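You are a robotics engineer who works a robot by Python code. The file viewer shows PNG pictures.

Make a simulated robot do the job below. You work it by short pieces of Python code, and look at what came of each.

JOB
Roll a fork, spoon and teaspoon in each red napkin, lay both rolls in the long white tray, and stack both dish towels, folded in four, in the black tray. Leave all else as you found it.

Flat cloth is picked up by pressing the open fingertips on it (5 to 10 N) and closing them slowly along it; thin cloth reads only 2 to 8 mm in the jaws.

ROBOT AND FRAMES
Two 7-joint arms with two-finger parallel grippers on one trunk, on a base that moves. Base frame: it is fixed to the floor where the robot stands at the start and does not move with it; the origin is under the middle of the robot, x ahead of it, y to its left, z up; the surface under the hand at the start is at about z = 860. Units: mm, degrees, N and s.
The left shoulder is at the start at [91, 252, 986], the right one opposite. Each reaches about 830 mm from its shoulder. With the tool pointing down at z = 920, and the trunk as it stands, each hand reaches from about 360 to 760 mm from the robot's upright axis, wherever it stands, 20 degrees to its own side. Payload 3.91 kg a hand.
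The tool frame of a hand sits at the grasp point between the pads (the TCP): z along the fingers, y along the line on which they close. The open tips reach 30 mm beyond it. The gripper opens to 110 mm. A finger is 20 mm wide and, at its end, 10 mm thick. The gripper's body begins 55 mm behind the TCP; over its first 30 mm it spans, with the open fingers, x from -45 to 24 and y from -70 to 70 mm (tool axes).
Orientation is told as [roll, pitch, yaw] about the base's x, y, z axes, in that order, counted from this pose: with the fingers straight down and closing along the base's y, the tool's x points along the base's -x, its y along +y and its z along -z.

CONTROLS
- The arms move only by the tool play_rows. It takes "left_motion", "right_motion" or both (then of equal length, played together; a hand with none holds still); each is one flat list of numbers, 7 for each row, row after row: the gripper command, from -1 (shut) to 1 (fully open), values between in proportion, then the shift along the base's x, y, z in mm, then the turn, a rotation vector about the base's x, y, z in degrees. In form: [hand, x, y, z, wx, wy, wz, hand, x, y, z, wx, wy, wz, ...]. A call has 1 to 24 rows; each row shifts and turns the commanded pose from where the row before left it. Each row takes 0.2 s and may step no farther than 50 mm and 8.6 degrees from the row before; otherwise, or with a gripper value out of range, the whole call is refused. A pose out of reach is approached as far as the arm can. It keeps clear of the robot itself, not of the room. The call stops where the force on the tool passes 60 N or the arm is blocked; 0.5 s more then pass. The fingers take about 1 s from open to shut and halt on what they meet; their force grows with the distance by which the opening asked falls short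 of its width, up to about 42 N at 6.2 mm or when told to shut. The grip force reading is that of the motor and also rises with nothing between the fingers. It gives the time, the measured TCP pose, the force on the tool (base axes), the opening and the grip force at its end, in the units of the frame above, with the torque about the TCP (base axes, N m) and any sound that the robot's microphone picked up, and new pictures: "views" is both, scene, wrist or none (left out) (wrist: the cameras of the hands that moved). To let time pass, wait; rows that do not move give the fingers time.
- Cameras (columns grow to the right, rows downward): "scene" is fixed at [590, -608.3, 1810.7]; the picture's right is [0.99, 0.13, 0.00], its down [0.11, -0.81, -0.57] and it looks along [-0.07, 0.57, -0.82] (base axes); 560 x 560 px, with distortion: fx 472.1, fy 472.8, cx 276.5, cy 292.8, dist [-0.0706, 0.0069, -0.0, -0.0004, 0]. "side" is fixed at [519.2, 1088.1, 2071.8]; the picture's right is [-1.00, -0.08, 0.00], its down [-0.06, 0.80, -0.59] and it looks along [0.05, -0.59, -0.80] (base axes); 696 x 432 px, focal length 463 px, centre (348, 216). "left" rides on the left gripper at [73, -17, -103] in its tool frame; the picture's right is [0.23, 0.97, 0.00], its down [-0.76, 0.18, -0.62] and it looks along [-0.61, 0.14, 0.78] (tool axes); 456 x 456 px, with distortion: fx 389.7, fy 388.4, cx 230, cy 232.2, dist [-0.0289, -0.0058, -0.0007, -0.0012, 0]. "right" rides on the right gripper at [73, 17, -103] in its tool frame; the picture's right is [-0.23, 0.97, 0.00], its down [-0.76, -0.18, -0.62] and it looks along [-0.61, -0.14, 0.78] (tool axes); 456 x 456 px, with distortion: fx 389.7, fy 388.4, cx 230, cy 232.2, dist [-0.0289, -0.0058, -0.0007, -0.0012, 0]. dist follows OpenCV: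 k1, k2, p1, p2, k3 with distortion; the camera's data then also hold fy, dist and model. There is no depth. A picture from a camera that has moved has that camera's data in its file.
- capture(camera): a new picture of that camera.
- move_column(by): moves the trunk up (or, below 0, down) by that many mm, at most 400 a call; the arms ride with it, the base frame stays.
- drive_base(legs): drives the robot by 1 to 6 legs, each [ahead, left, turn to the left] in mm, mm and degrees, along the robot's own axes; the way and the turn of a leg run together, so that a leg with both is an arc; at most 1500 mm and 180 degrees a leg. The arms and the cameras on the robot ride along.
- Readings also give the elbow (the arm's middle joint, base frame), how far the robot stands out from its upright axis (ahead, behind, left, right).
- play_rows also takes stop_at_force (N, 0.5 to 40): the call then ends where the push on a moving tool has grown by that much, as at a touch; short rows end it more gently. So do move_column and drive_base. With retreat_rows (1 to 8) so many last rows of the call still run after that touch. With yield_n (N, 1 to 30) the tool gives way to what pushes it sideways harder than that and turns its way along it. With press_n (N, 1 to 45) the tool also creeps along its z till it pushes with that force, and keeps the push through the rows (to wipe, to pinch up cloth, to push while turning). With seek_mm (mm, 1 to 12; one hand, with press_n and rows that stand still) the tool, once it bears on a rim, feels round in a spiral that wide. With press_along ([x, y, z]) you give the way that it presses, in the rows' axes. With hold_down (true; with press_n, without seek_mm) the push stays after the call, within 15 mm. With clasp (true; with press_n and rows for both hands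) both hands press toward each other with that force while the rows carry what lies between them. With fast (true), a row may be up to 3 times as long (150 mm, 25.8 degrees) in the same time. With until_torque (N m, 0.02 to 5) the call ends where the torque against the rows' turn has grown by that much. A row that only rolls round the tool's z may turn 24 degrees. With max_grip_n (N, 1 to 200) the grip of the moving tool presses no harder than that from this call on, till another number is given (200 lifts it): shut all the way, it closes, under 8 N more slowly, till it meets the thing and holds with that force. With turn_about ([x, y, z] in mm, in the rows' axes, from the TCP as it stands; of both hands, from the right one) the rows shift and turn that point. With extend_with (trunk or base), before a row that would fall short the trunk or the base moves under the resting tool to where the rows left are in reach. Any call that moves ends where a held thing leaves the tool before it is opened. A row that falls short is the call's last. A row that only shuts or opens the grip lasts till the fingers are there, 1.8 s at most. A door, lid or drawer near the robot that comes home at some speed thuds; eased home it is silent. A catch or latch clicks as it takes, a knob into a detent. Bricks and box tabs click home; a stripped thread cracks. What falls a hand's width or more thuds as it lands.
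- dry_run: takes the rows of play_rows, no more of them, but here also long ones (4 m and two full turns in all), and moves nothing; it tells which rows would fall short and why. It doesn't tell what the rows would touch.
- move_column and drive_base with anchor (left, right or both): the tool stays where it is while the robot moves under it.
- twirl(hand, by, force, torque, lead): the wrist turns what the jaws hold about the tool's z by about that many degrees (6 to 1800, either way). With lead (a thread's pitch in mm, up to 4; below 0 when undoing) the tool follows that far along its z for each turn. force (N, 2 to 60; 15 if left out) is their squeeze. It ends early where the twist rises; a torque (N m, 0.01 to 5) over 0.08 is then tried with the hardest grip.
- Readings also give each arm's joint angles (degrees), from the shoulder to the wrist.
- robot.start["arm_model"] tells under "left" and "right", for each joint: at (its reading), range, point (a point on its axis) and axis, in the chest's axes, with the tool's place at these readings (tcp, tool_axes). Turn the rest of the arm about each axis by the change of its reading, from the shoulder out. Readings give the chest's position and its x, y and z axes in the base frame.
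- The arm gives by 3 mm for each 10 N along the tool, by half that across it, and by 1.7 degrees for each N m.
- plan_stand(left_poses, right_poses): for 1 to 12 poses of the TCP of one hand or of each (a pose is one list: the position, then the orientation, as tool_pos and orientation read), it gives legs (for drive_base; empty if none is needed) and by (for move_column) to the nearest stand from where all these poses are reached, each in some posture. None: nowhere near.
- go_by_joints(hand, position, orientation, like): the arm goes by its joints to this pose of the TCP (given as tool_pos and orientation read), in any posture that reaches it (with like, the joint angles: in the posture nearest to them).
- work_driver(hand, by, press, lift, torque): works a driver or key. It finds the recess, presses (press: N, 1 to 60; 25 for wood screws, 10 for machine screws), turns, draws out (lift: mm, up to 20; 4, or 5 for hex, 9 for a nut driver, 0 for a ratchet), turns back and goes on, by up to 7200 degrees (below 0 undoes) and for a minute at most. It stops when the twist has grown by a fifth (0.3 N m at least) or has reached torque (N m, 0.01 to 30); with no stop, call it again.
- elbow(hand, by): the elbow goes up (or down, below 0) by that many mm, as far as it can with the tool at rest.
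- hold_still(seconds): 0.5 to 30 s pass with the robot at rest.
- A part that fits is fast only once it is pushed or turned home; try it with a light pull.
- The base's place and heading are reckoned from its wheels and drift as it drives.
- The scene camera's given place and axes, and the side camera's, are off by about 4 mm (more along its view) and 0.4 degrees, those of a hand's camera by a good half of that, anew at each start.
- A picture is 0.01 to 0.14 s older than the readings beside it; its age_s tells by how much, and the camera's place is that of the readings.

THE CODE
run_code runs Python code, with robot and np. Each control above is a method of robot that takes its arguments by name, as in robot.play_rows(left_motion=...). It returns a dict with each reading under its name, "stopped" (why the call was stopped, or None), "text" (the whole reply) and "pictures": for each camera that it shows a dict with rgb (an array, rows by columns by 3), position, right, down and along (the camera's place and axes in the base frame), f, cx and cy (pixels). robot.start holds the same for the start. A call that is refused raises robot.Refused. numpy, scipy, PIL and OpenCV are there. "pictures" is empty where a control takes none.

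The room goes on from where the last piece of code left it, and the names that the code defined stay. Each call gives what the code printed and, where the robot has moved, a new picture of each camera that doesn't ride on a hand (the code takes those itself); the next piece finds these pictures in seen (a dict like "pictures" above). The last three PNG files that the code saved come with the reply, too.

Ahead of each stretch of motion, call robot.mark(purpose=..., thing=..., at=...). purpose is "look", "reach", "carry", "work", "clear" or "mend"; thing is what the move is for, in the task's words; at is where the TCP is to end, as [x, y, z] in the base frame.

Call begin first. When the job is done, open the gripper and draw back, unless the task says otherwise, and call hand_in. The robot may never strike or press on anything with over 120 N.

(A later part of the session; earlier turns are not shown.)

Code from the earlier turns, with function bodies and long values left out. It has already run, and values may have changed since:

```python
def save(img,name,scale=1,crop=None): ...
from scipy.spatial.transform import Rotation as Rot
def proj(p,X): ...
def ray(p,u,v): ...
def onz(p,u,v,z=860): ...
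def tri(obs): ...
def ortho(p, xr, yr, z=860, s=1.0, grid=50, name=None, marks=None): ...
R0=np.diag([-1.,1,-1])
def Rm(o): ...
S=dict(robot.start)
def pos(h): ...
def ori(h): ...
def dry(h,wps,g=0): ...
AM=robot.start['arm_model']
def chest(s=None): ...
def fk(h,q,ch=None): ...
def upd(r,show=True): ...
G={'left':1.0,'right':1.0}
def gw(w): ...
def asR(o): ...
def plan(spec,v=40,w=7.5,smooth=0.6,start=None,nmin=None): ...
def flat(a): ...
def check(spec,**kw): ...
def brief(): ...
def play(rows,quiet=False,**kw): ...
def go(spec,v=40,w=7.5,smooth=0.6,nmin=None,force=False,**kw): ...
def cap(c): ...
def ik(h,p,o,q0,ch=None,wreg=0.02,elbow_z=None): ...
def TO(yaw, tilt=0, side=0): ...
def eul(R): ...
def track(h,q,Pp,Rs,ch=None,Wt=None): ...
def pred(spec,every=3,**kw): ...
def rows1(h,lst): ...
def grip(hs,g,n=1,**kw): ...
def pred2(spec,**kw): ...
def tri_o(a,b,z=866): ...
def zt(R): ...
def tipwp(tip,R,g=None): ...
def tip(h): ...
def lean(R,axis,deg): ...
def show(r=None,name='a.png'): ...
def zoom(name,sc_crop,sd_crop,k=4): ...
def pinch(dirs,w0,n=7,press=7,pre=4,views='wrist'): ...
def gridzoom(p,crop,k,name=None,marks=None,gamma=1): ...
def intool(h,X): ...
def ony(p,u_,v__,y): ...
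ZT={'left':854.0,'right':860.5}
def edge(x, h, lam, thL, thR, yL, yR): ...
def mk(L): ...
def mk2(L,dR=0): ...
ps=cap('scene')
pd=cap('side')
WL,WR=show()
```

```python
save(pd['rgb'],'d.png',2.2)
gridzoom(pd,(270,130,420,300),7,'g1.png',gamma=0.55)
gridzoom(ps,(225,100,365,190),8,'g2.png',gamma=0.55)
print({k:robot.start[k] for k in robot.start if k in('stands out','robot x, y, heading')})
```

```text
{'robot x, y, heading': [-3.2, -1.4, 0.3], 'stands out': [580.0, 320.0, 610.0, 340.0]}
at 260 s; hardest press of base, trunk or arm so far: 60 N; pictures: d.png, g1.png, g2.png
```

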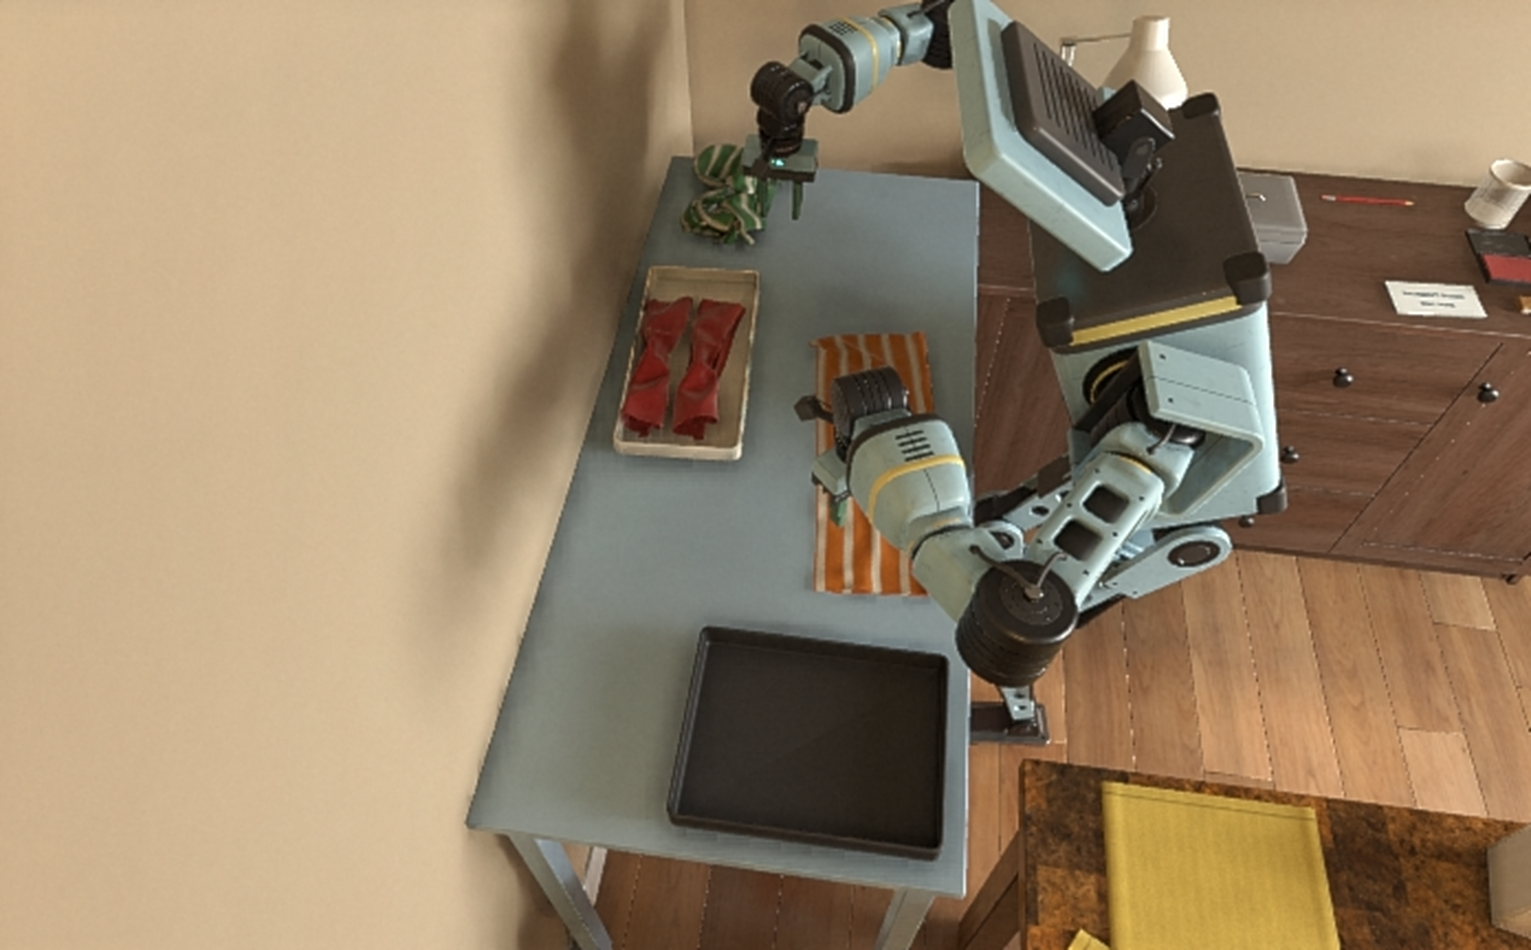

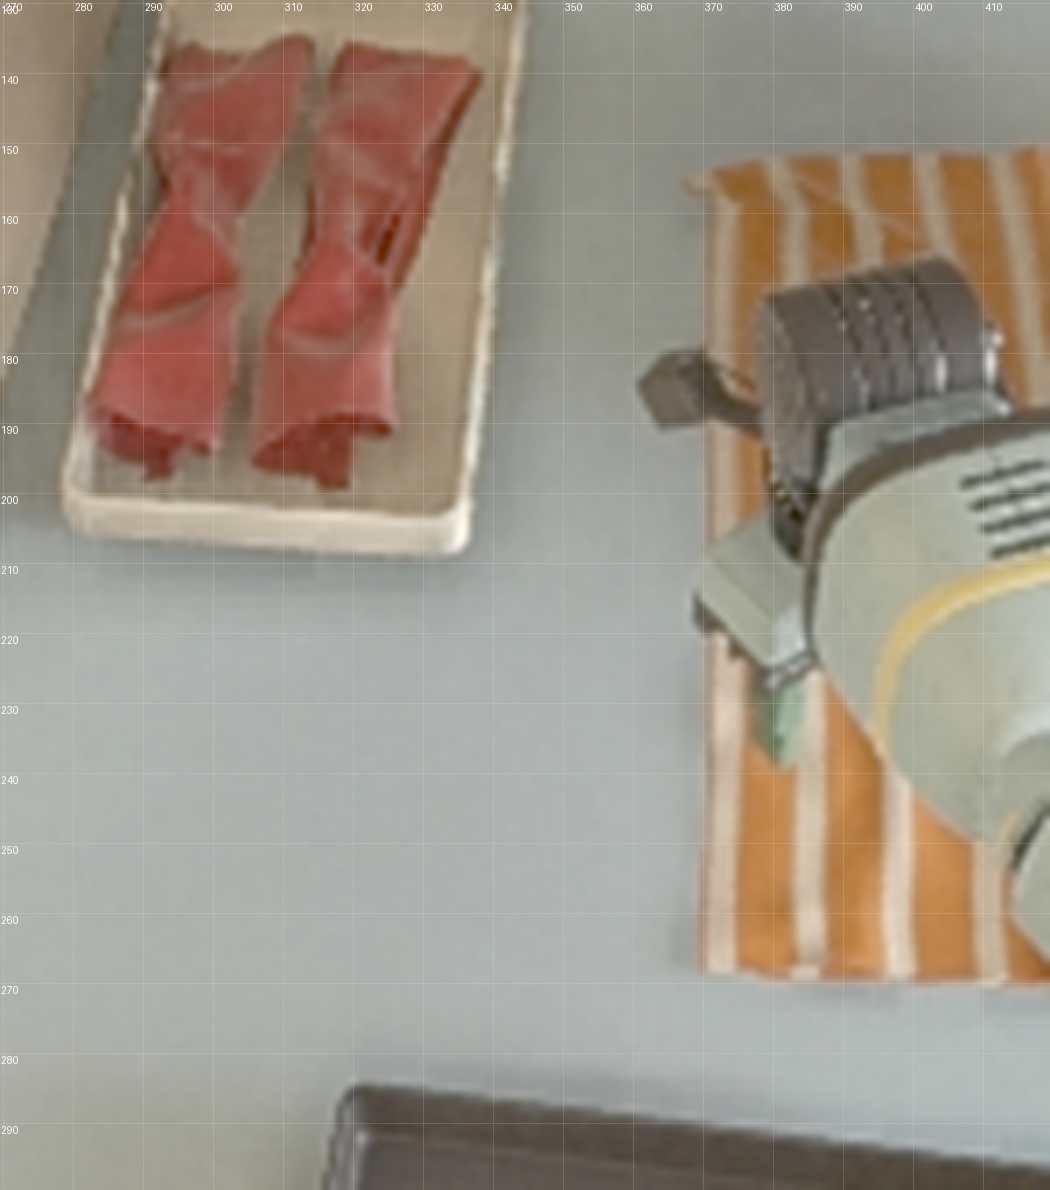

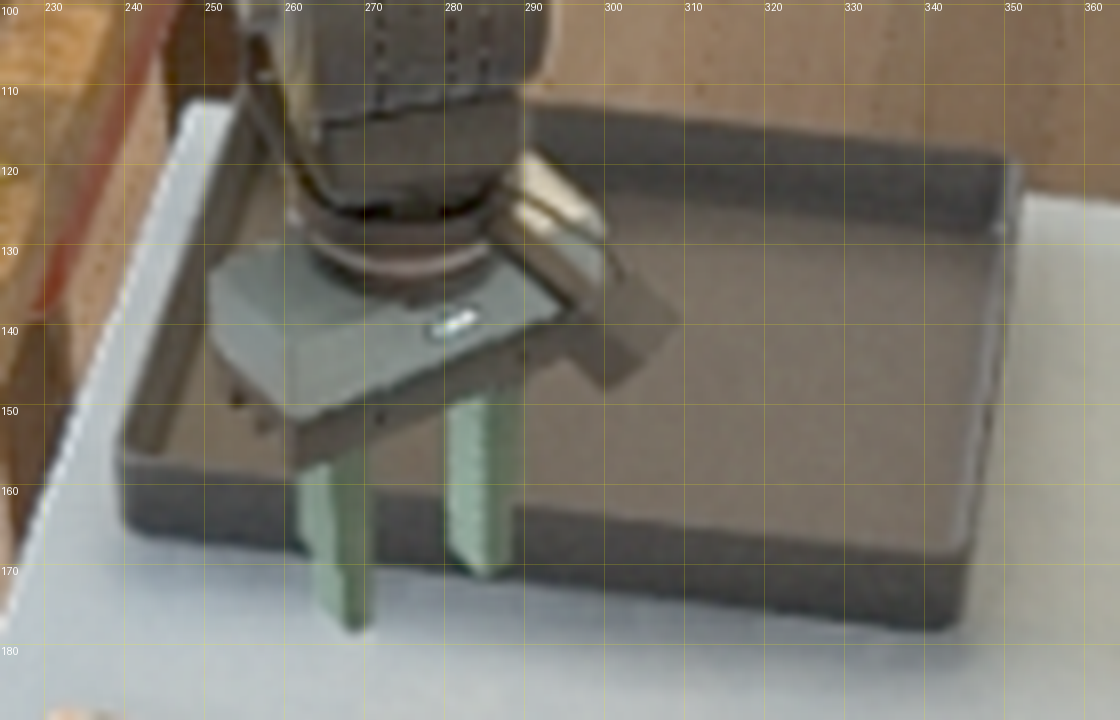

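```python
gridzoom(pd,(295,275,445,400),7,'g1.png',gamma=0.55)
print('far-right',tri([(pd,319,285),(ps,345,169)]))
print('near-right',tri([(pd,431,297.5),(ps,239,157)]))
print('far-left',tri([(pd,303.5,369),(ps,352,119)]))
for uv in [(1050,742),(972,742),(1045,705)]: print('foot',onz(pd,uv[0]/2.2,uv[1]/2.2,30))
print('side table corner',onz(pd,1022/2.2,760/2.2,733), 'leg',onz(pd,965/2.2,935/2.2,0))
def twohand(c,az,sp,lamR,lamL,drag,zt_=None,dzR=0):
    # c: tip centre (x,y,h above the table); az: direction right->left hand; lam: lean apart; drag: lean about the fold line
    u=np.array([np.cos(np.radians(az)),np.sin(np.radians(az)),0]); out={}
    for h,s,lam in (('left',1,lamL),('right',-1,-lamR)):
        R=lean(TO(az+180,lam),u,drag)
        out[h]=(np.array([c[0],c[1],ZT[h]+c[2]])+s*u*sp/2-30*zt(R),R)
    return out
print(ZT)
E=twohand((415,137,20),2.5,112,8,25,0)
for h in E: print(h,E[h][0].round(1),eul(E[h][1]),zt(E[h][1]).round(2))
```

```text
far-right (array([647.851872  , 476.02652187, 905.7637839 ]), [1.2908758248172465, 1.2908758248172365])
near-right (array([334.20169581, 489.58858628, 904.25679634]), [0.4957026680664743, 0.4957026680665069])
far-left (array([659.23132883, 715.9092722 , 909.49733885]), [1.1338717608932405, 1.1338717608933846])
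foot [ -9.83603088 227.36222214  30.        ]
foot [152.71155609 240.04647717  30.        ]
foot [ -6.42472034 144.94011535  30.        ]
side table corner [212.3941565  552.34814946 733.        ] leg [176.78509559 612.69488704   0.        ]
{'left': 854.0, 'right': 860.5}
left [483.6 140.  901.2] [0.0, -25.00000000000001, -177.5] [-0.42 -0.02 -0.91]
right [354.9 134.4 910.2] [0.0, 7.999999999999998, -177.5] [ 0.14  0.01 -0.99]
at 260 s; hardest press of base, trunk or arm so far: 60 N; pictures: g1.png
```

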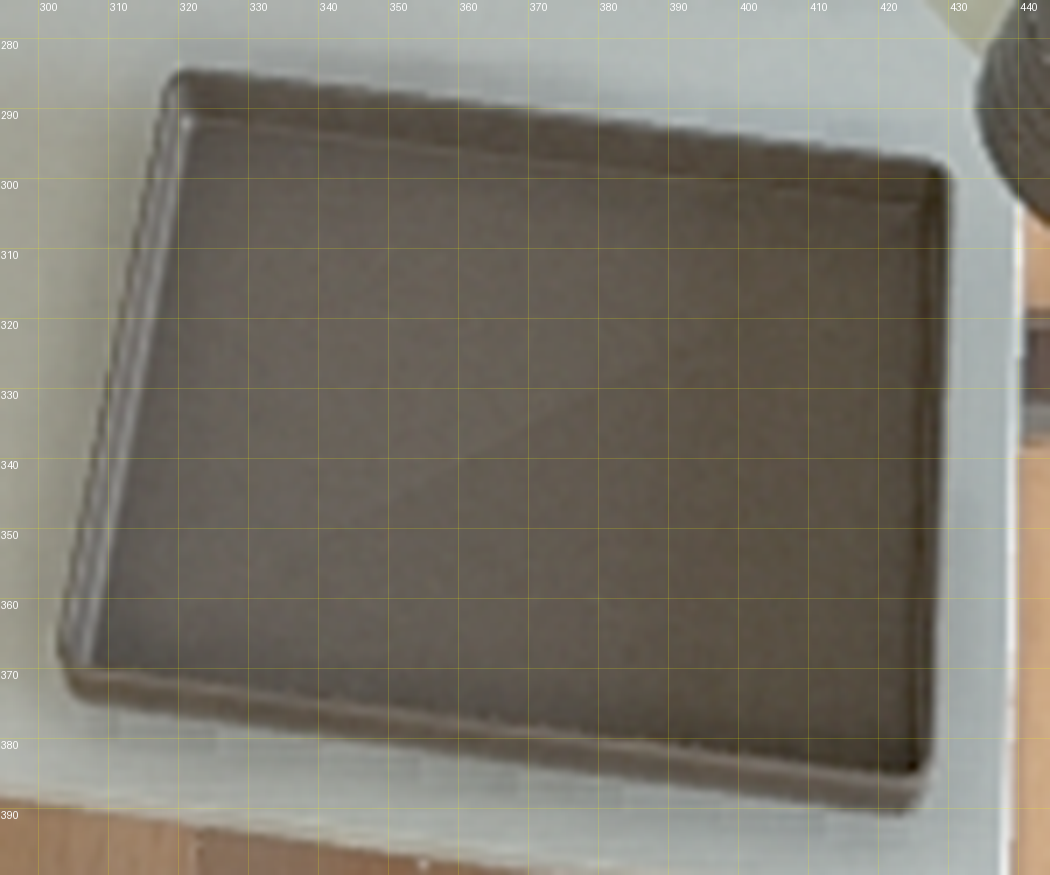

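```python
for lamR,lamL in [(8,25),(8,18),(5,15),(12,25),(12,32)]:
    A=twohand((414,136,90),2.5,150,lamR,lamL,0); B=twohand((414,136,10),2.5,108,lamR,lamL,0)
    spec={h:[(A[h][0],A[h][1],gw(42)),(B[h][0],B[h][1],gw(42))] for h in G}
    print(lamR,lamL,check(spec)); pred2(spec)
```

```text
8 25 every row is in reach
left az 17 57 lamp 750 minelz 1153 margins [41. 46. 40. 14. 81. 26. 99.] end [ 114.   23. -107.   98.  -68.   79.   73.] [ 465.  422. 1153.] maxerr 0.1
right az -48 11 lamp 218 minelz 1220 margins [37. 16. 36. 14. 66. 27. 48.] end [ 126.   -7. -111.  120.  -98.   69.  124.] [ 459. -115. 1220.] maxerr 0.3
8 18 every row is in reach
left az 18 57 lamp 750 minelz 1160 margins [41. 47. 40. 14. 81. 27. 93.] end [ 115.   24. -107.  104.  -75.   76.   79.] [ 463.  428. 1160.] maxerr 0.1
right az -48 11 lamp 218 minelz 1220 margins [37. 16. 36. 14. 66. 27. 48.] end [ 126.   -7. -111.  120.  -98.   69.  124.] [ 459. -115. 1220.] maxerr 0.3
5 15 every row is in reach
left az 18 57 lamp 750 minelz 1163 margins [41. 47. 40. 14. 81. 27. 90.] end [ 115.   24. -107.  107.  -78.   76.   82.] [ 462.  431. 1163.] maxerr 0.1
right az -48 10 lamp 218 minelz 1222 margins [37. 16. 36. 16. 70. 27. 51.] end [ 126.   -7. -111.  118.  -94.   67.  121.] [ 460. -120. 1222.] maxerr 0.2
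12 25 every row is in reach
left az 17 57 lamp 750 minelz 1153 margins [41. 46. 40. 14. 81. 26. 99.] end [ 114.   23. -107.   98.  -68.   79.   73.] [ 465.  422. 1153.] maxerr 0.1
right az -48 12 lamp 218 minelz 1216 margins [37. 14. 36. 12. 62. 27. 44.] end [ 125.   -9. -111.  121. -102.   72.  128.] [ 458. -108. 1216.] maxerr 0.2
12 32 every row is in reach
left az 15 57 lamp 750 minelz 1145 margins [ 41.  44.  40.  14.  81.  24. 104.] end [ 112.   21. -107.   92.  -61.   83.   68.] [ 467.  413. 1145.] maxerr 0.1
right az -48 12 lamp 218 minelz 1216 margins [37. 14. 36. 12. 62. 27. 44.] end [ 125.   -9. -111.  121. -102.   72.  128.] [ 458. -108. 1216.] maxerr 0.2
at 260 s; hardest press of base, trunk or arm so far: 60 N; pictures: scene, side
```

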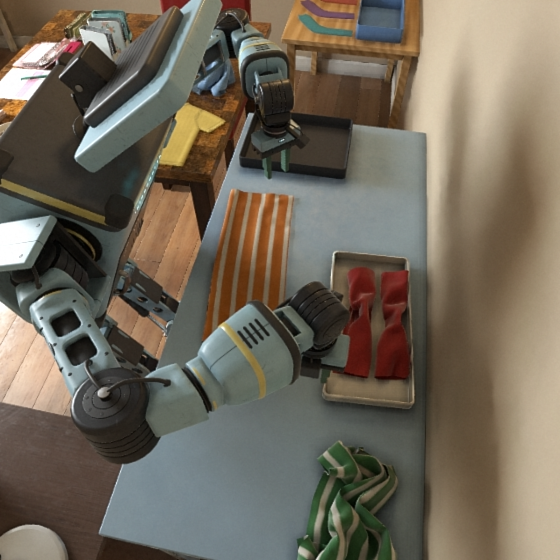

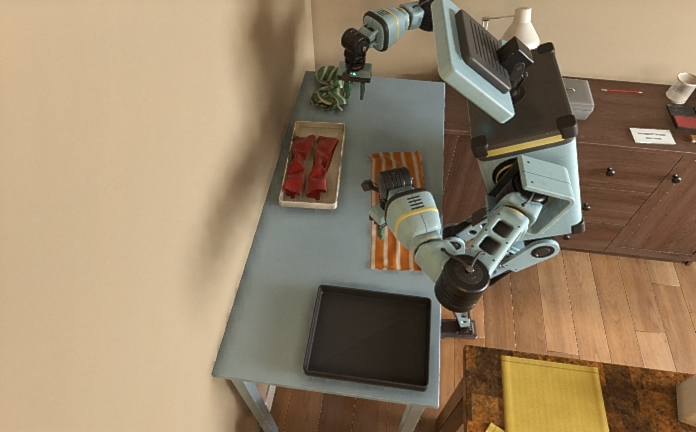

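```python
from scipy.spatial import cKDTree
def body(h,q,ch=None):
    a,T,pts,_=fk(h,q,ch); P=[];Rr=[]
    for x in (-35,-10,14):
        for y in np.linspace(-60,60,7):
            for z in (-65,-80): P.append(a+T@np.array([x,y,z])); Rr.append(12)
    for z in np.linspace(-95,-150,4): P.append(a+T@np.array([0,0,z])); Rr.append(48)
    P.append(pts[5]); Rr.append(62)
    cy=-17 if h=='left' else 17
    P.append(a+T@np.array([78,cy,-110])); Rr.append(28)
    P.append(a+T@np.array([50,cy,-125])); Rr.append(22)
    for z in (-40,-10,20): P.append(a+T@np.array([0,0,z])); Rr.append(18)
    for s in np.linspace(0,0.75,5): P.append(pts[3]+s*(pts[5]-pts[3])); Rr.append(70)
    return np.array(P),np.array(Rr)
def gap(qL,qR,ch=None):
    A,a=body('left',qL,ch); B,b=body('right',qR,ch)
    return (np.linalg.norm(A[:,None]-B[None],axis=2)-a[:,None]-b[None]).min()
def sim(spec,start=None,q=None,ch=None,pr=True,**kw):
    o,ps_=plan(spec,start=start,**kw); tr={h:track(h,(q[h] if q else S[h+'_joint angles']),*ps_[h],ch=ch) for h in spec}
    for h in spec:
        Q=np.array([t[0] for t in tr[h]]); rg=np.array(AM[h]['range']); mg=np.minimum(Q-rg[:,0],rg[:,1]-Q).min(0)
        if pr: print(' ',h,'margins',mg.round(0),'end',Q[-1].round(0),'el',tr[h][-1][1].round(0),'minelz',round(min(t[1][2] for t in tr[h])),'err',round(max(t[2] for t in tr[h]),1))
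    if len(spec)==2:
        g=[gap(a[0],b[0],ch) for a,b in zip(tr['left'],tr['right'])]
        if pr: print('  gap min',round(min(g)),'end',round(g[-1]),'rows',len(g)-1)
    return {h:(ps_[h][0][-1],ps_[h][1][-1],G[h]) for h in spec},{h:tr[h][-1][0] for h in spec}
def mkt(L,g=None): 
    E=[twohand(*a) for a in L]; return {h:[(e[h][0],e[h][1],g) for e in E] for h in G}
B=twohand((414,136,10),2.5,20,0,0,0); print(check({h:[B[h]] for h in G}))
for lamR,lamL in [(8,25),(8,18),(12,25)]:
    st,q=sim(mkt([((414,136,90),2.5,150,lamR,lamL,0),((414,136,5),2.5,108,lamR,lamL,0)]))
def moved(ch,dx,dy,dth,c0=None):
    c0=np.array([*S['robot x, y, heading'][:2],0]) if c0 is None else c0
    Rz=Rot.from_euler('z',dth,degrees=True); f=lambda p: Rz.apply(p-c0)+c0+[dx,dy,0]
    return (f(ch[0]),Rz.as_matrix()@ch[1]),f,Rz
st,q=sim(mkt([((414,136,90),2.5,150,8,25,0),((414,136,5),2.5,108,8,25,0)]),pr=False)
print('lift'); st1,q1=sim(mkt([((420,136,150),2.5,108,8,25,0),((470,170,300),25,108,15,20,0),((540,250,310),60,108,25,12,0)]),start=st,q=q)
for dy,dth in [(190,12),(200,0),(230,0),(180,20)]:
    ch2,f,Rz=moved(chest(),0,dy,dth); st2={h:(f(st1[h][0]),Rz*st1[h][1],-1) for h in G}
    print(dy,dth,[st2[h][0].round(0) for h in G])
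    sim(mkt([((635,597,285),87.5,108,30,8,25),((620,598,235),87.5,108,30,8,25),((500,603,130),87.5,108,30,8,30),((385,608,40),87.5,108,25,8,30)]),start=st2,q=q1,ch=ch2)
print(zt(twohand((635,597,285),87.5,108,30,8,25)['left'][1]))
```

```text
left hand would fall short: row 11, 12 (row 11: the arm would meet the other arm; short by 11.0 mm and 3.0 degrees; another posture of the arm reaches the last pose; with extend_with the robot looks for a place from which the rows are in reach)
right hand would fall short: row 11, 12 (row 11: the arm would meet the other arm; short by 36.0 mm and 7.0 degrees; another posture of the arm reaches the last pose; with extend_with the robot looks for a place from which the rows are in reach)
  left margins [41. 46. 40. 14. 81. 26. 99.] end [ 113.   23. -107.   98.  -68.   79.   73.] el [ 465.  421. 1151.] minelz 1151 err 0.1
  right margins [37. 15. 35. 14. 65. 27. 48.] end [ 125.   -8. -112.  119.  -99.   69.  124.] el [ 459. -114. 1217.] minelz 1217 err 0.2
  gap min 34 end 37 rows 15
  left margins [41. 47. 40. 14. 81. 27. 93.] end [ 115.   24. -107.  104.  -75.   76.   79.] el [ 463.  428. 1158.] minelz 1158 err 0.1
  right margins [37. 15. 35. 14. 65. 27. 48.] end [ 125.   -8. -112.  119.  -99.   69.  124.] el [ 459. -114. 1217.] minelz 1217 err 0.2
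  gap min 22 end 22 rows 15
  left margins [41. 46. 40. 14. 81. 26. 99.] end [ 113.   23. -107.   98.  -68.   79.   73.] el [ 465.  421. 1151.] minelz 1151 err 0.1
  right margins [37. 14. 35. 12. 61. 27. 43.] end [ 125.   -9. -112.  121. -103.   72.  129.] el [ 458. -107. 1213.] minelz 1213 err 0.2
  gap min 40 end 48 rows 15
lift
  left margins [22. 46. 40. 44. 96. 15. 63.] end [ 148.   45. -101.   90.  -55.   99.  109.] el [ 367.  535. 1301.] minelz 1151 err 0.0
  right margins [26. 15. 35. 23. 65. 26. 48.] end [135.   3. -77.  91. -81.  81.  31.] el [ 445. -175. 1290.] minelz 1217 err 0.2
  gap min 37 end 54 rows 14
190 12 [array([ 512.,  588., 1193.]), array([ 473.,  467., 1198.])]
  left margins [ 22.  31.  17.  12. 102.   0.  55.] end [ 133.   54. -130.  103.  -62.   87.  117.] el [ 248.  813. 1214.] minelz 1214 err 54.8
  right margins [27.  0. 61.  0. 81.  0. 39.] end [ 142.  -23.  -86.    2.  -83.  115. -133.] el [ 412.  231. 1304.] minelz 1211 err 554.5
  gap min 51 end 293 rows 15
200 0 [array([ 570.,  502., 1193.]), array([ 507.,  392., 1198.])]
  left margins [22. 56.  7. 29. 96.  0. 49.] end [ 145.   75. -140.  115.  -68.   89.  123.] el [ 254.  839. 1198.] minelz 1198 err 19.0
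  right margins [24.  0. 64.  0. 83.  0. 38.] end [ 146.  -23.  -83.    2.  -80.  115. -134.] el [ 387.  174. 1323.] minelz 1213 err 596.7
  gap min 52 end 389 rows 15
230 0 [array([ 570.,  532., 1193.]), array([ 507.,  422., 1198.])]
  left margins [22. 56. 12. 27. 97.  0. 44.] end [ 140.   72. -135.  117.  -67.   87.  128.] el [ 271.  863. 1198.] minelz 1198 err 14.1
  right margins [29.  0. 61.  0. 82.  0. 35.] end [ 141.  -23.  -86.    2.  -82.  115. -137.] el [ 401.  203. 1298.] minelz 1201 err 566.8
  gap min 52 end 353 rows 15
180 20 [array([ 463.,  634., 1193.]), array([ 441.,  509., 1198.])]
  left margins [22.  0.  0.  0. 70.  0. 63.] end [  43.  -23. -147.    2.  -94.  115.  -33.] el [180. 399. 874.] minelz 874 err 673.1
  right margins [ 35.  15.  60.  26.  80.  25. 141.] end [ 98.   3. -87.  87. -84.  60.  16.] el [ 519.  151. 1073.] minelz 1073 err 0.2
  gap min -80 end 158 rows 15
[-0.42417769 -0.12078569 -0.89748766]
at 260 s; hardest press of base, trunk or arm so far: 60 N; pictures: scene, side
```

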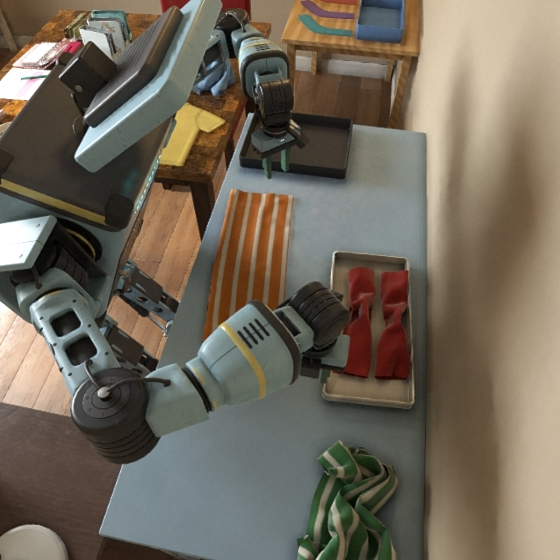

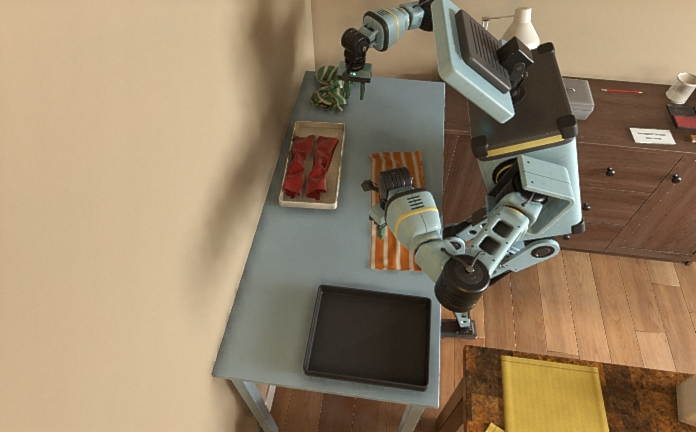

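```python
st,q=sim(mkt([((414,136,90),2.5,150,8,25,0),((414,136,5),2.5,108,8,25,0)]),pr=False)
st1,q1=sim(mkt([((420,136,150),2.5,108,8,25,0),((470,190,300),25,108,15,20,0),((540,330,320),60,108,30,12,-15)]),start=st,q=q)
for dx,dy,dth in [(0,130,0),(0,160,0),(0,190,0),(0,130,8),(0,160,8),(0,100,15),(0,130,15),(0,190,8),(-30,160,15)]:
    ch2,f,Rz=moved(chest(),dx,dy,dth); st2={h:(f(st1[h][0]),Rz*st1[h][1],-1) for h in G}
    print(dx,dy,dth,[st2[h][0].round(0) for h in G])
    sim(mkt([((635,597,285),87.5,108,35,8,-30),((620,598,235),87.5,108,35,8,-30),((500,603,130),87.5,108,30,12,-28),((385,608,45),87.5,108,22,20,-25)]),start=st2,q=q1,ch=ch2)
```

```text
left margins [22. 46. 40. 44. 96. 14. 72.] end [148.  62. -97.  97. -61.  94. 100.] el [ 304.  602. 1263.] minelz 1151 err 0.0
  right margins [25. 12. 35. 23. 65. 26. 48.] end [143. -11. -82.  82. -91.  78.  33.] el [ 417.  -93. 1323.] minelz 1217 err 0.3
  gap min 37 end 68 rows 15
0 130 0 [array([ 564.,  516., 1202.]), array([ 500.,  404., 1206.])]
  left margins [22. 22. 32. 16. 76. 21. 63.] end [ 133.  125. -115.  128.  -84.   65.   85.] el [  -5.  745. 1096.] minelz 1096 err 0.3
  right margins [ 27.   0.  47.  40.  38.  37. 139.] end [ 109.  -23. -100.   78. -126.   75.   29.] el [ 432.  102. 1132.] minelz 1132 err 163.4
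  gap min 66 end 143 rows 14
0 160 0 [array([ 564.,  546., 1202.]), array([ 500.,  434., 1206.])]
  left margins [22. 23. 31. 11. 73. 21. 58.] end [ 132.  124. -116.  133.  -87.   62.   91.] el [  -3.  777. 1100.] minelz 1100 err 0.3
  right margins [ 27.   0.  46.  50.  38.  37. 139.] end [ 110.  -23. -101.   84. -126.   75.   32.] el [ 433.  132. 1138.] minelz 1138 err 115.7
  gap min 66 end 106 rows 14
0 190 0 [array([ 564.,  576., 1202.]), array([ 500.,  464., 1206.])]
  left margins [22. 24. 30.  6. 71. 21. 52.] end [ 131.  123. -117.  138.  -91.   60.   97.] el [   3.  812. 1105.] minelz 1105 err 0.3
  right margins [ 27.   0.  45.  53.  39.  37. 137.] end [ 112.  -23. -102.   91. -125.   75.   35.] el [ 433.  162. 1150.] minelz 1150 err 70.6
  gap min 66 end 81 rows 14
0 130 8 [array([ 516.,  580., 1202.]), array([ 468.,  459., 1206.])]
  left margins [22. 39. 32. 19. 78. 21. 64.] end [ 127.  108. -115.  125.  -81.   56.   88.] el [   0.  775. 1134.] minelz 1134 err 0.2
  right margins [ 27.   0.  46.  54.  40.  37. 138.] end [ 111.  -23. -101.   80. -124.   75.   34.] el [ 444.  152. 1144.] minelz 1144 err 97.7
  gap min 68 end 90 rows 14
0 160 8 [array([ 516.,  610., 1202.]), array([ 468.,  489., 1206.])]
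  left margins [22. 40. 31. 14. 75. 21. 58.] end [ 127.  107. -116.  130.  -86.   54.   95.] el [   6.  807. 1135.] minelz 1135 err 0.2
  right margins [ 27.   0.  44.  56.  41.  37. 134.] end [ 114.  -23. -102.   88. -123.   75.   38.] el [ 445.  182. 1158.] minelz 1158 err 52.7
  gap min 66 end 72 rows 14
0 100 15 [array([ 467.,  599., 1202.]), array([ 434.,  474., 1206.])]
  left margins [22. 53. 35. 28. 83. 21. 72.] end [ 122.   94. -112.  116.  -75.   53.   82.] el [   2.  757. 1153.] minelz 1153 err 0.2
  right margins [ 27.   0.  44.  55.  41.  37. 136.] end [ 112.  -23. -102.   76. -123.   75.   36.] el [ 448.  166. 1148.] minelz 1148 err 82.8
  gap min 67 end 78 rows 15
0 130 15 [array([ 467.,  629., 1202.]), array([ 434.,  504., 1206.])]
  left margins [22. 53. 34. 23. 80. 21. 66.] end [ 123.   94. -113.  121.  -79.   51.   89.] el [   6.  788. 1153.] minelz 1153 err 0.2
  right margins [ 27.   0.  43.  58.  42.  37. 132.] end [ 115.  -23. -103.   84. -122.   75.   40.] el [ 448.  196. 1163.] minelz 1163 err 37.2
  gap min 66 end 67 rows 15
0 190 8 [array([ 516.,  640., 1202.]), array([ 468.,  519., 1206.])]
  left margins [22. 42. 30.  9. 72. 21. 52.] end [ 126.  105. -117.  135.  -91.   52.  103.] el [  16.  840. 1138.] minelz 1138 err 0.2
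  right margins [ 27.   0.  43.  48.  42.  37. 129.] end [ 118.  -23. -104.   95. -122.   73.   43.] el [ 445.  211. 1176.] minelz 1176 err 13.5
  gap min 65 end 66 rows 14
-30 160 15 [array([ 437.,  659., 1202.]), array([ 404.,  534., 1206.])]
  left margins [22. 60. 34. 22. 79. 21. 61.] end [ 122.   87. -113.  122.  -83.   48.   98.] el [  15.  824. 1159.] minelz 1159 err 0.1
  right margins [ 27.   3.  42.  53.  43.  37. 131.] end [ 118.  -20. -105.   90. -121.   72.   41.] el [ 429.  212. 1176.] minelz 1176 err 0.2
  gap min 65 end 65 rows 15
at 260 s; hardest press of base, trunk or arm so far: 60 N; pictures: none, as the robot has not moved
```

```python
st1,q1=sim(mkt([((420,136,150),2.5,108,8,25,0),((470,150,300),25,108,15,20,0),((560,230,320),60,108,30,12,-15)]),start=st,q=q)
for dx,dy,dth in [(0,170,15),(0,190,15),(-20,170,20),(-20,190,15),(-10,150,22),(0,210,10)]:
    ch2,f,Rz=moved(chest(),dx,dy,dth); st2={h:(f(st1[h][0]),Rz*st1[h][1],-1) for h in G}
    print(dx,dy,dth,[st2[h][0].round(0) for h in G])
    sim(mkt([((635,597,285),87.5,108,35,5,-30),((620,598,235),87.5,108,35,5,-30),((500,603,130),87.5,108,35,5,-28),((385,608,45),87.5,108,35,5,-25)]),start=st2,q=q1,ch=ch2)
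```

```text
left margins [22. 46. 40. 44. 96. 16. 63.] end [148.  49. -98.  97. -60.  86. 109.] el [ 353.  553. 1293.] minelz 1151 err 0.0
  right margins [25. 15. 35. 23. 65. 26. 48.] end [140.   6. -81.  98. -91.  80.  32.] el [ 434. -192. 1314.] minelz 1217 err 0.3
  gap min 37 end 68 rows 14
0 170 15 [array([ 512.,  578., 1202.]), array([ 479.,  453., 1206.])]
  left margins [22. 58. 27.  7. 53. 29. 46.] end [ 129.   89. -120.  137. -111.   56.  125.] el [  31.  833. 1157.] minelz 1157 err 0.2
  right margins [ 30.   9.  42.  40.  25.  35. 122.] end [ 112.  -14. -105.  104. -139.   71.   50.] el [ 481.  192. 1144.] minelz 1144 err 0.3
  gap min 64 end 64 rows 14
0 190 15 [array([ 512.,  598., 1202.]), array([ 479.,  473., 1206.])]
  left margins [22. 60. 26.  5. 50. 29. 41.] end [ 129.   87. -121.  139. -114.   57.  131.] el [  45.  854. 1161.] minelz 1161 err 0.2
  right margins [ 30.  12.  42.  35.  23.  35. 121.] end [ 111.  -11. -105.  109. -141.   73.   51.] el [ 489.  198. 1140.] minelz 1140 err 0.3
  gap min 64 end 64 rows 14
-20 170 20 [array([ 461.,  614., 1202.]), array([ 440.,  486., 1206.])]
  left margins [22. 60. 28. 14. 55. 29. 45.] end [ 128.   75. -119.  130. -109.   53.  127.] el [  37.  834. 1176.] minelz 1176 err 0.2
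  right margins [ 30.  16.  43.  37.  24.  35. 122.] end [ 111.   -7. -104.  107. -140.   72.   50.] el [ 486.  194. 1139.] minelz 1139 err 0.3
  gap min 64 end 64 rows 15
-20 190 15 [array([ 492.,  598., 1202.]), array([ 459.,  473., 1206.])]
  left margins [22. 64. 26.  8. 51. 29. 40.] end [ 129.   83. -121.  136. -113.   55.  132.] el [  48.  856. 1167.] minelz 1167 err 0.3
  right margins [ 30.  15.  43.  37.  23.  35. 124.] end [ 111.   -8. -104.  107. -141.   71.   48.] el [ 475.  186. 1137.] minelz 1137 err 0.2
  gap min 64 end 64 rows 14
-10 150 22 [array([ 458.,  607., 1202.]), array([ 441.,  479., 1206.])]
  left margins [22. 60. 29. 16. 58. 29. 50.] end [ 128.   76. -118.  128. -106.   52.  122.] el [  26.  813. 1175.] minelz 1175 err 0.2
  right margins [ 30.  14.  42.  40.  25.  35. 120.] end [ 112.   -9. -105.  104. -139.   72.   52.] el [ 491.  199. 1143.] minelz 1143 err 0.3
  gap min 64 end 64 rows 15
0 210 10 [array([ 539.,  579., 1202.]), array([ 496.,  458., 1206.])]
  left margins [22. 53. 25.  0. 46. 29. 36.] end [ 130.   94. -122.  144. -118.   60.  134.] el [  55.  872. 1149.] minelz 1149 err 8.2
  right margins [ 30.  11.  42.  34.  23.  35. 123.] end [ 111.  -12. -105.  110. -141.   71.   49.] el [ 479.  189. 1138.] minelz 1138 err 0.3
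  gap min 64 end 68 rows 14
at 260 s; hardest press of base, trunk or arm so far: 60 N; pictures: none, as the robot has not moved
```

```python
robot.mark(purpose='reach',thing='orange dish towel, middle of the folded strip',at=[415,136,890])
spec=mkt([((414,136,95),2.5,150,8,25,0),((414,136,45),2.5,112,8,25,0)],gw(42))
r=go(spec,views='wrist')
WL,WR=show(r)
a=ortho(WL,(280,620),(-100,380),z=858,s=1.5); b=ortho(WR,(280,620),(-100,380),z=864,s=1.5); save(np.hstack([a,b]),'o1.png',1)
```

```text
t=263.2 stop=None
 left: p[482.9, 138.4, 926.1] o[-0.3, -25.0, -177.4] F[-0.5, -0.2, -0.8] w=41.0 gf=0.1 q[117.1, 23.3, -105.2, 99.1, -64.6, 81.9, 74.1] el[464.0, 424.0, 1173.1]
 right: p[354.1, 133.7, 934.8] o[0.1, 8.0, -177.5] F[0.3, 0.5, 0.6] w=40.2 gf=0.0 q[130.8, -6.6, -107.6, 120.8, -92.2, 69.3, 122.9] el[452.9, -119.1, 1250.1]
at 263 s; hardest press of base, trunk or arm so far: 60 N; pictures: scene, side, a.png, o1.png
```

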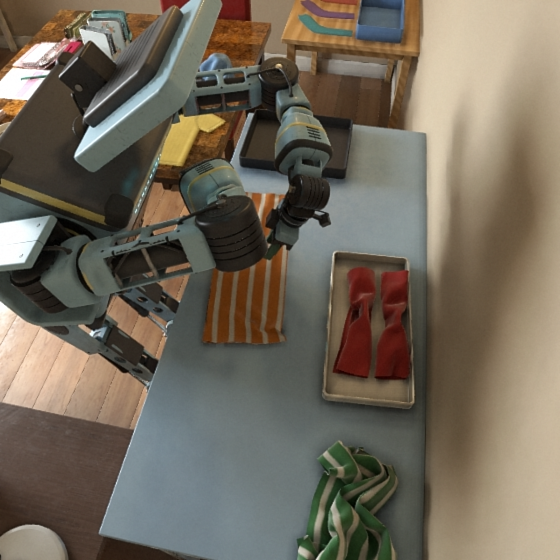

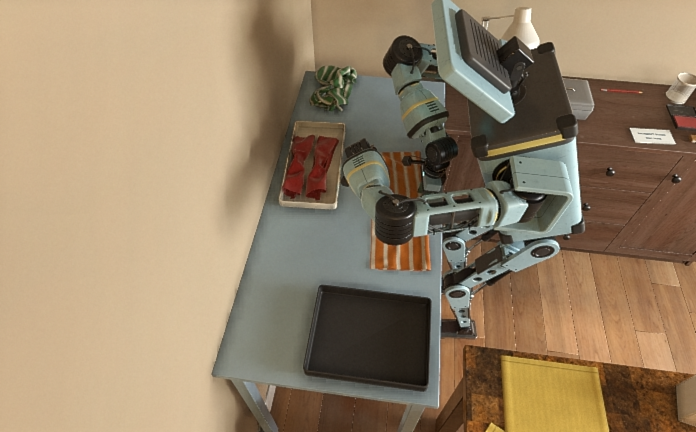

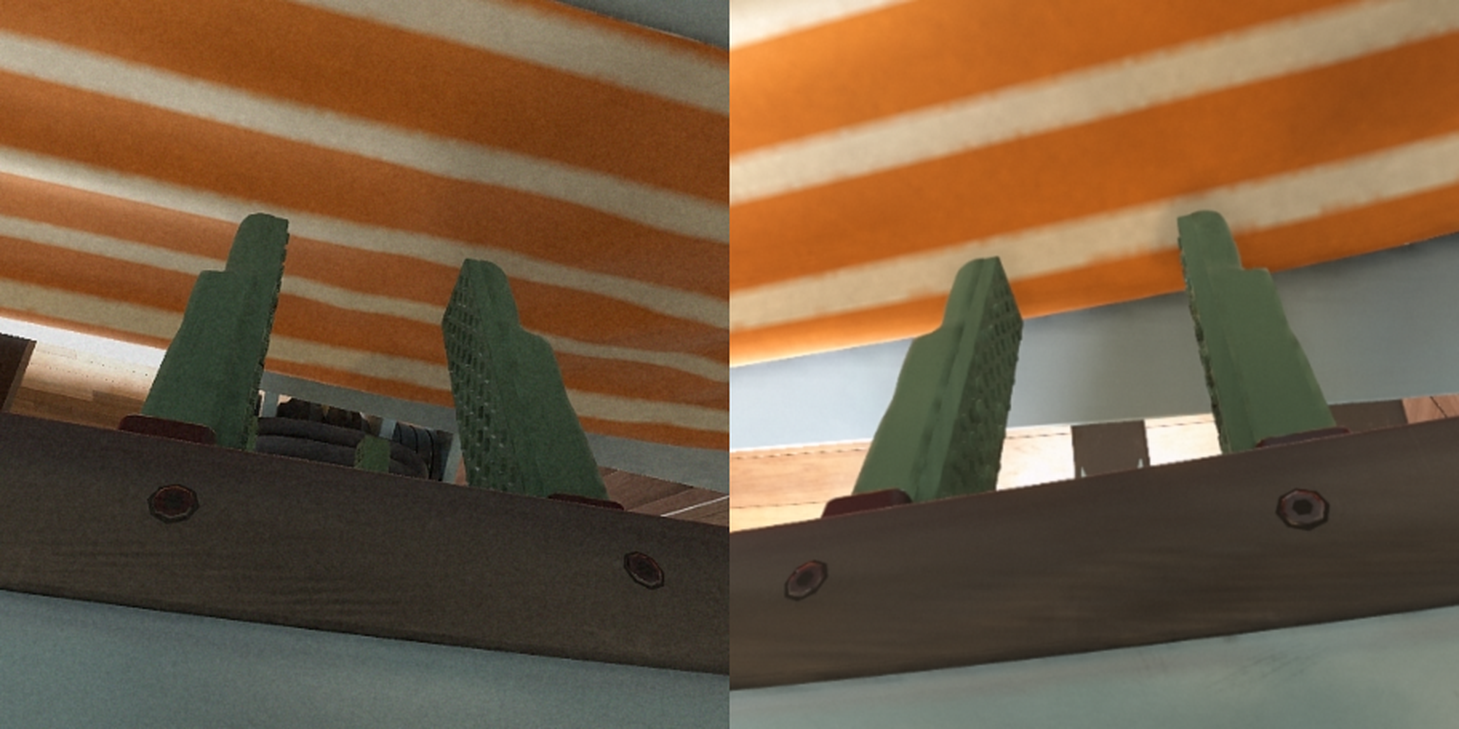

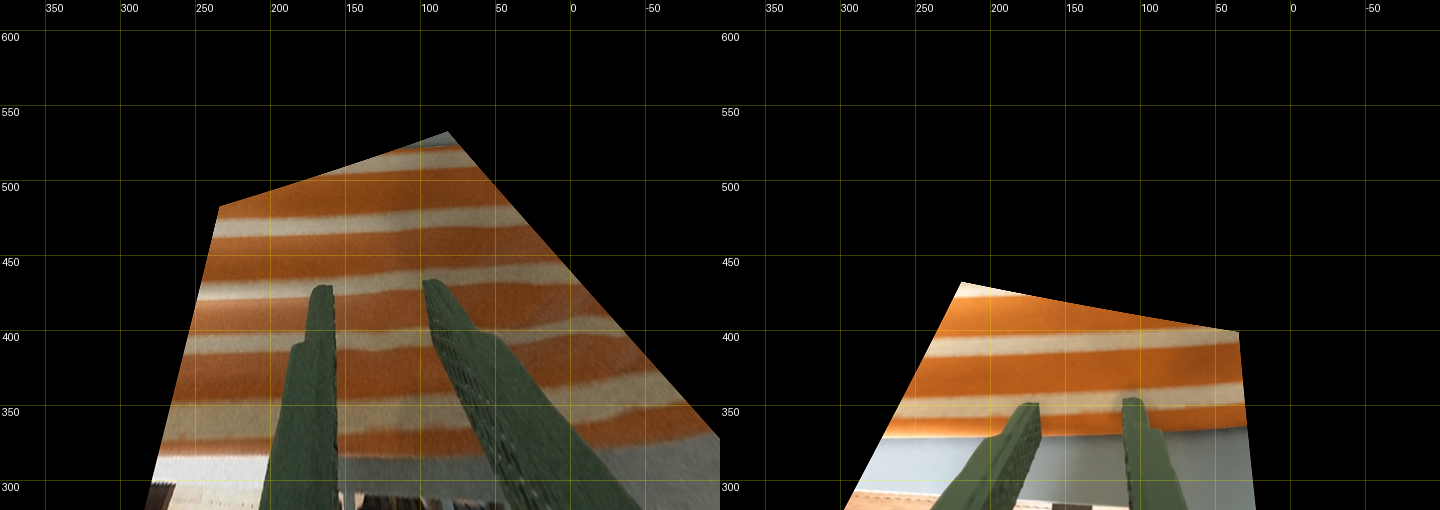

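```python
ps=seen['scene']; pd=seen['side']
a=ortho(ps,(300,560),(-160,440),z=866,s=2.2); b=ortho(pd,(300,560),(-160,440),z=866,s=2.2); save(np.vstack([a,b]),'o1.png',1)
m=[tip(h)+s*(Rm(ori(h)).as_matrix()@R0)[:,1]*25 for h in G for s in (-1,1)]
gridzoom(ps,(240,200,330,280),10,'g1.png',marks=m)
```

```text
at 263 s; hardest press of base, trunk or arm so far: 60 N; pictures: o1.png, g1.png
```

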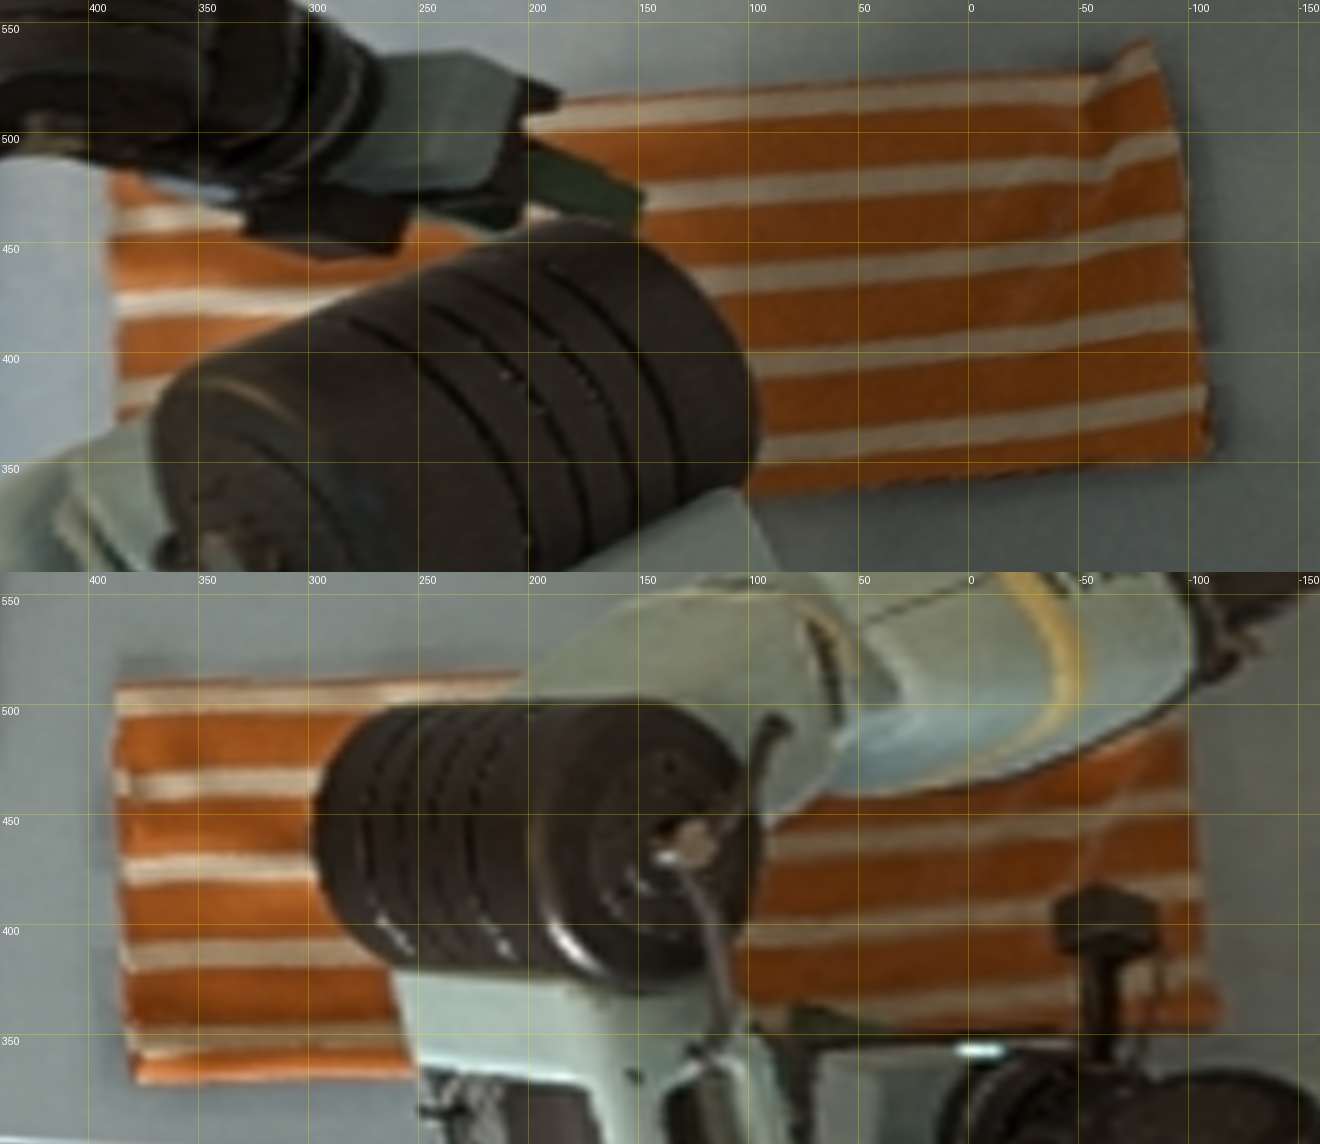

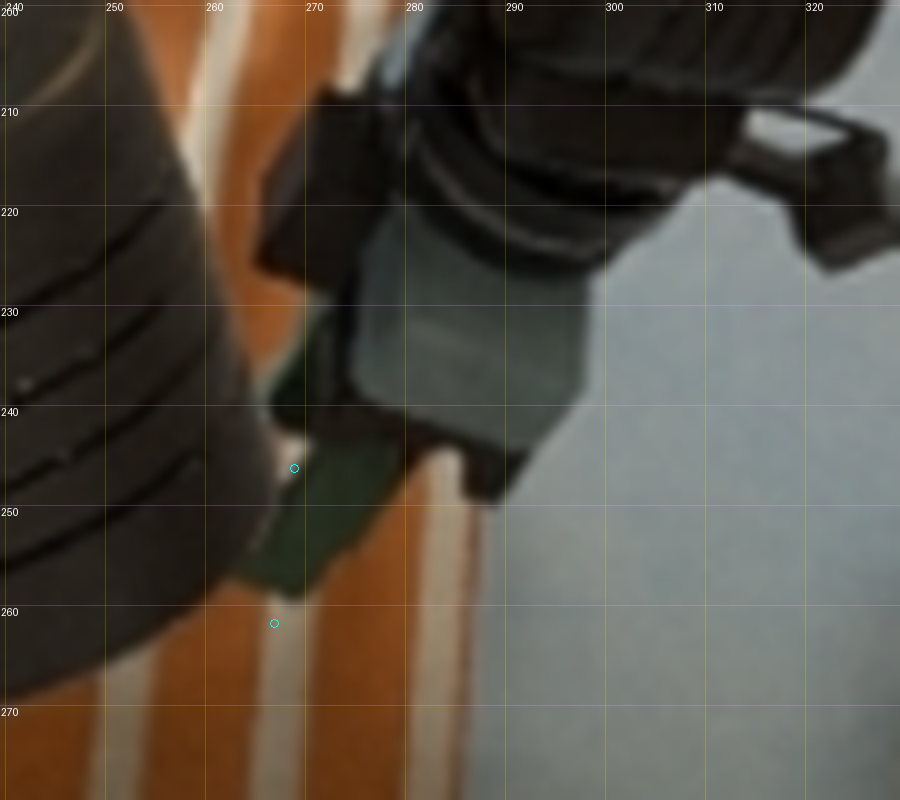

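```python
E=twohand((412,135.5,11),3.0,110,8,25,0)
spec={h:[(E[h][0]+[0,0,1.5 if h=='left' else -1],E[h][1],gw(42))] for h in G}
go(spec,v=20,quiet=False)
def pinch2(hs,w0,n=7,press=8,pre=4,views='wrist'):
    L=[[gw(w0),0,0,0,0,0,0]]*pre
    for i in range(1,n+1): L.append([gw(w0*(1-i/n)) if i<n-1 else -1,0,0,0,0,0,0])
    L+=[[-1,0,0,0,0,0,0]]*2
    return play({h:np.array(L,float) for h in hs},press_n=press,press_along=[0,0,-1],views=views)
robot.mark(purpose='work',thing='orange dish towel: pinch its centre line',at=[412,135,890])
r=pinch2(['left','right'],42)
WL,WR=show(r)
```

```text
t=264.3 stop=None
 left: p[479.0, 138.7, 893.8] o[0.3, -25.1, -177.1] F[-0.4, -0.1, -1.0] w=41.0 gf=0.0 q[113.9, 23.2, -106.7, 98.7, -67.6, 79.0, 73.8] el[464.1, 423.0, 1155.0]
 right: p[352.6, 132.2, 901.2] o[0.0, 8.0, -176.9] F[0.2, 0.3, 0.6] w=40.2 gf=0.0 q[127.3, -8.0, -111.9, 120.2, -97.4, 67.3, 124.5] el[455.9, -112.2, 1229.2]
{'left_mean force': [-0.85, -0.27, 7.57], 'right_mean force': [0.24, -0.63, 7.37]}
t=273.2 stop=None
 left: p[478.8, 138.1, 887.5] o[0.3, -24.9, -177.1] F[-0.8, -0.7, 7.9] w=3.2 gf=10.0 q[113.1, 23.1, -106.9, 98.4, -68.3, 78.6, 73.7] el[464.0, 423.0, 1151.2]
 right: p[352.6, 132.5, 892.4] o[-0.2, 8.1, -177.3] F[0.5, -0.9, 8.6] w=3.8 gf=15.1 q[126.2, -8.2, -112.9, 119.8, -98.9, 67.1, 125.2] el[456.9, -111.1, 1221.9]
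at 273 s; hardest press of base, trunk or arm so far: 60 N; pictures: scene, side, a.png
```

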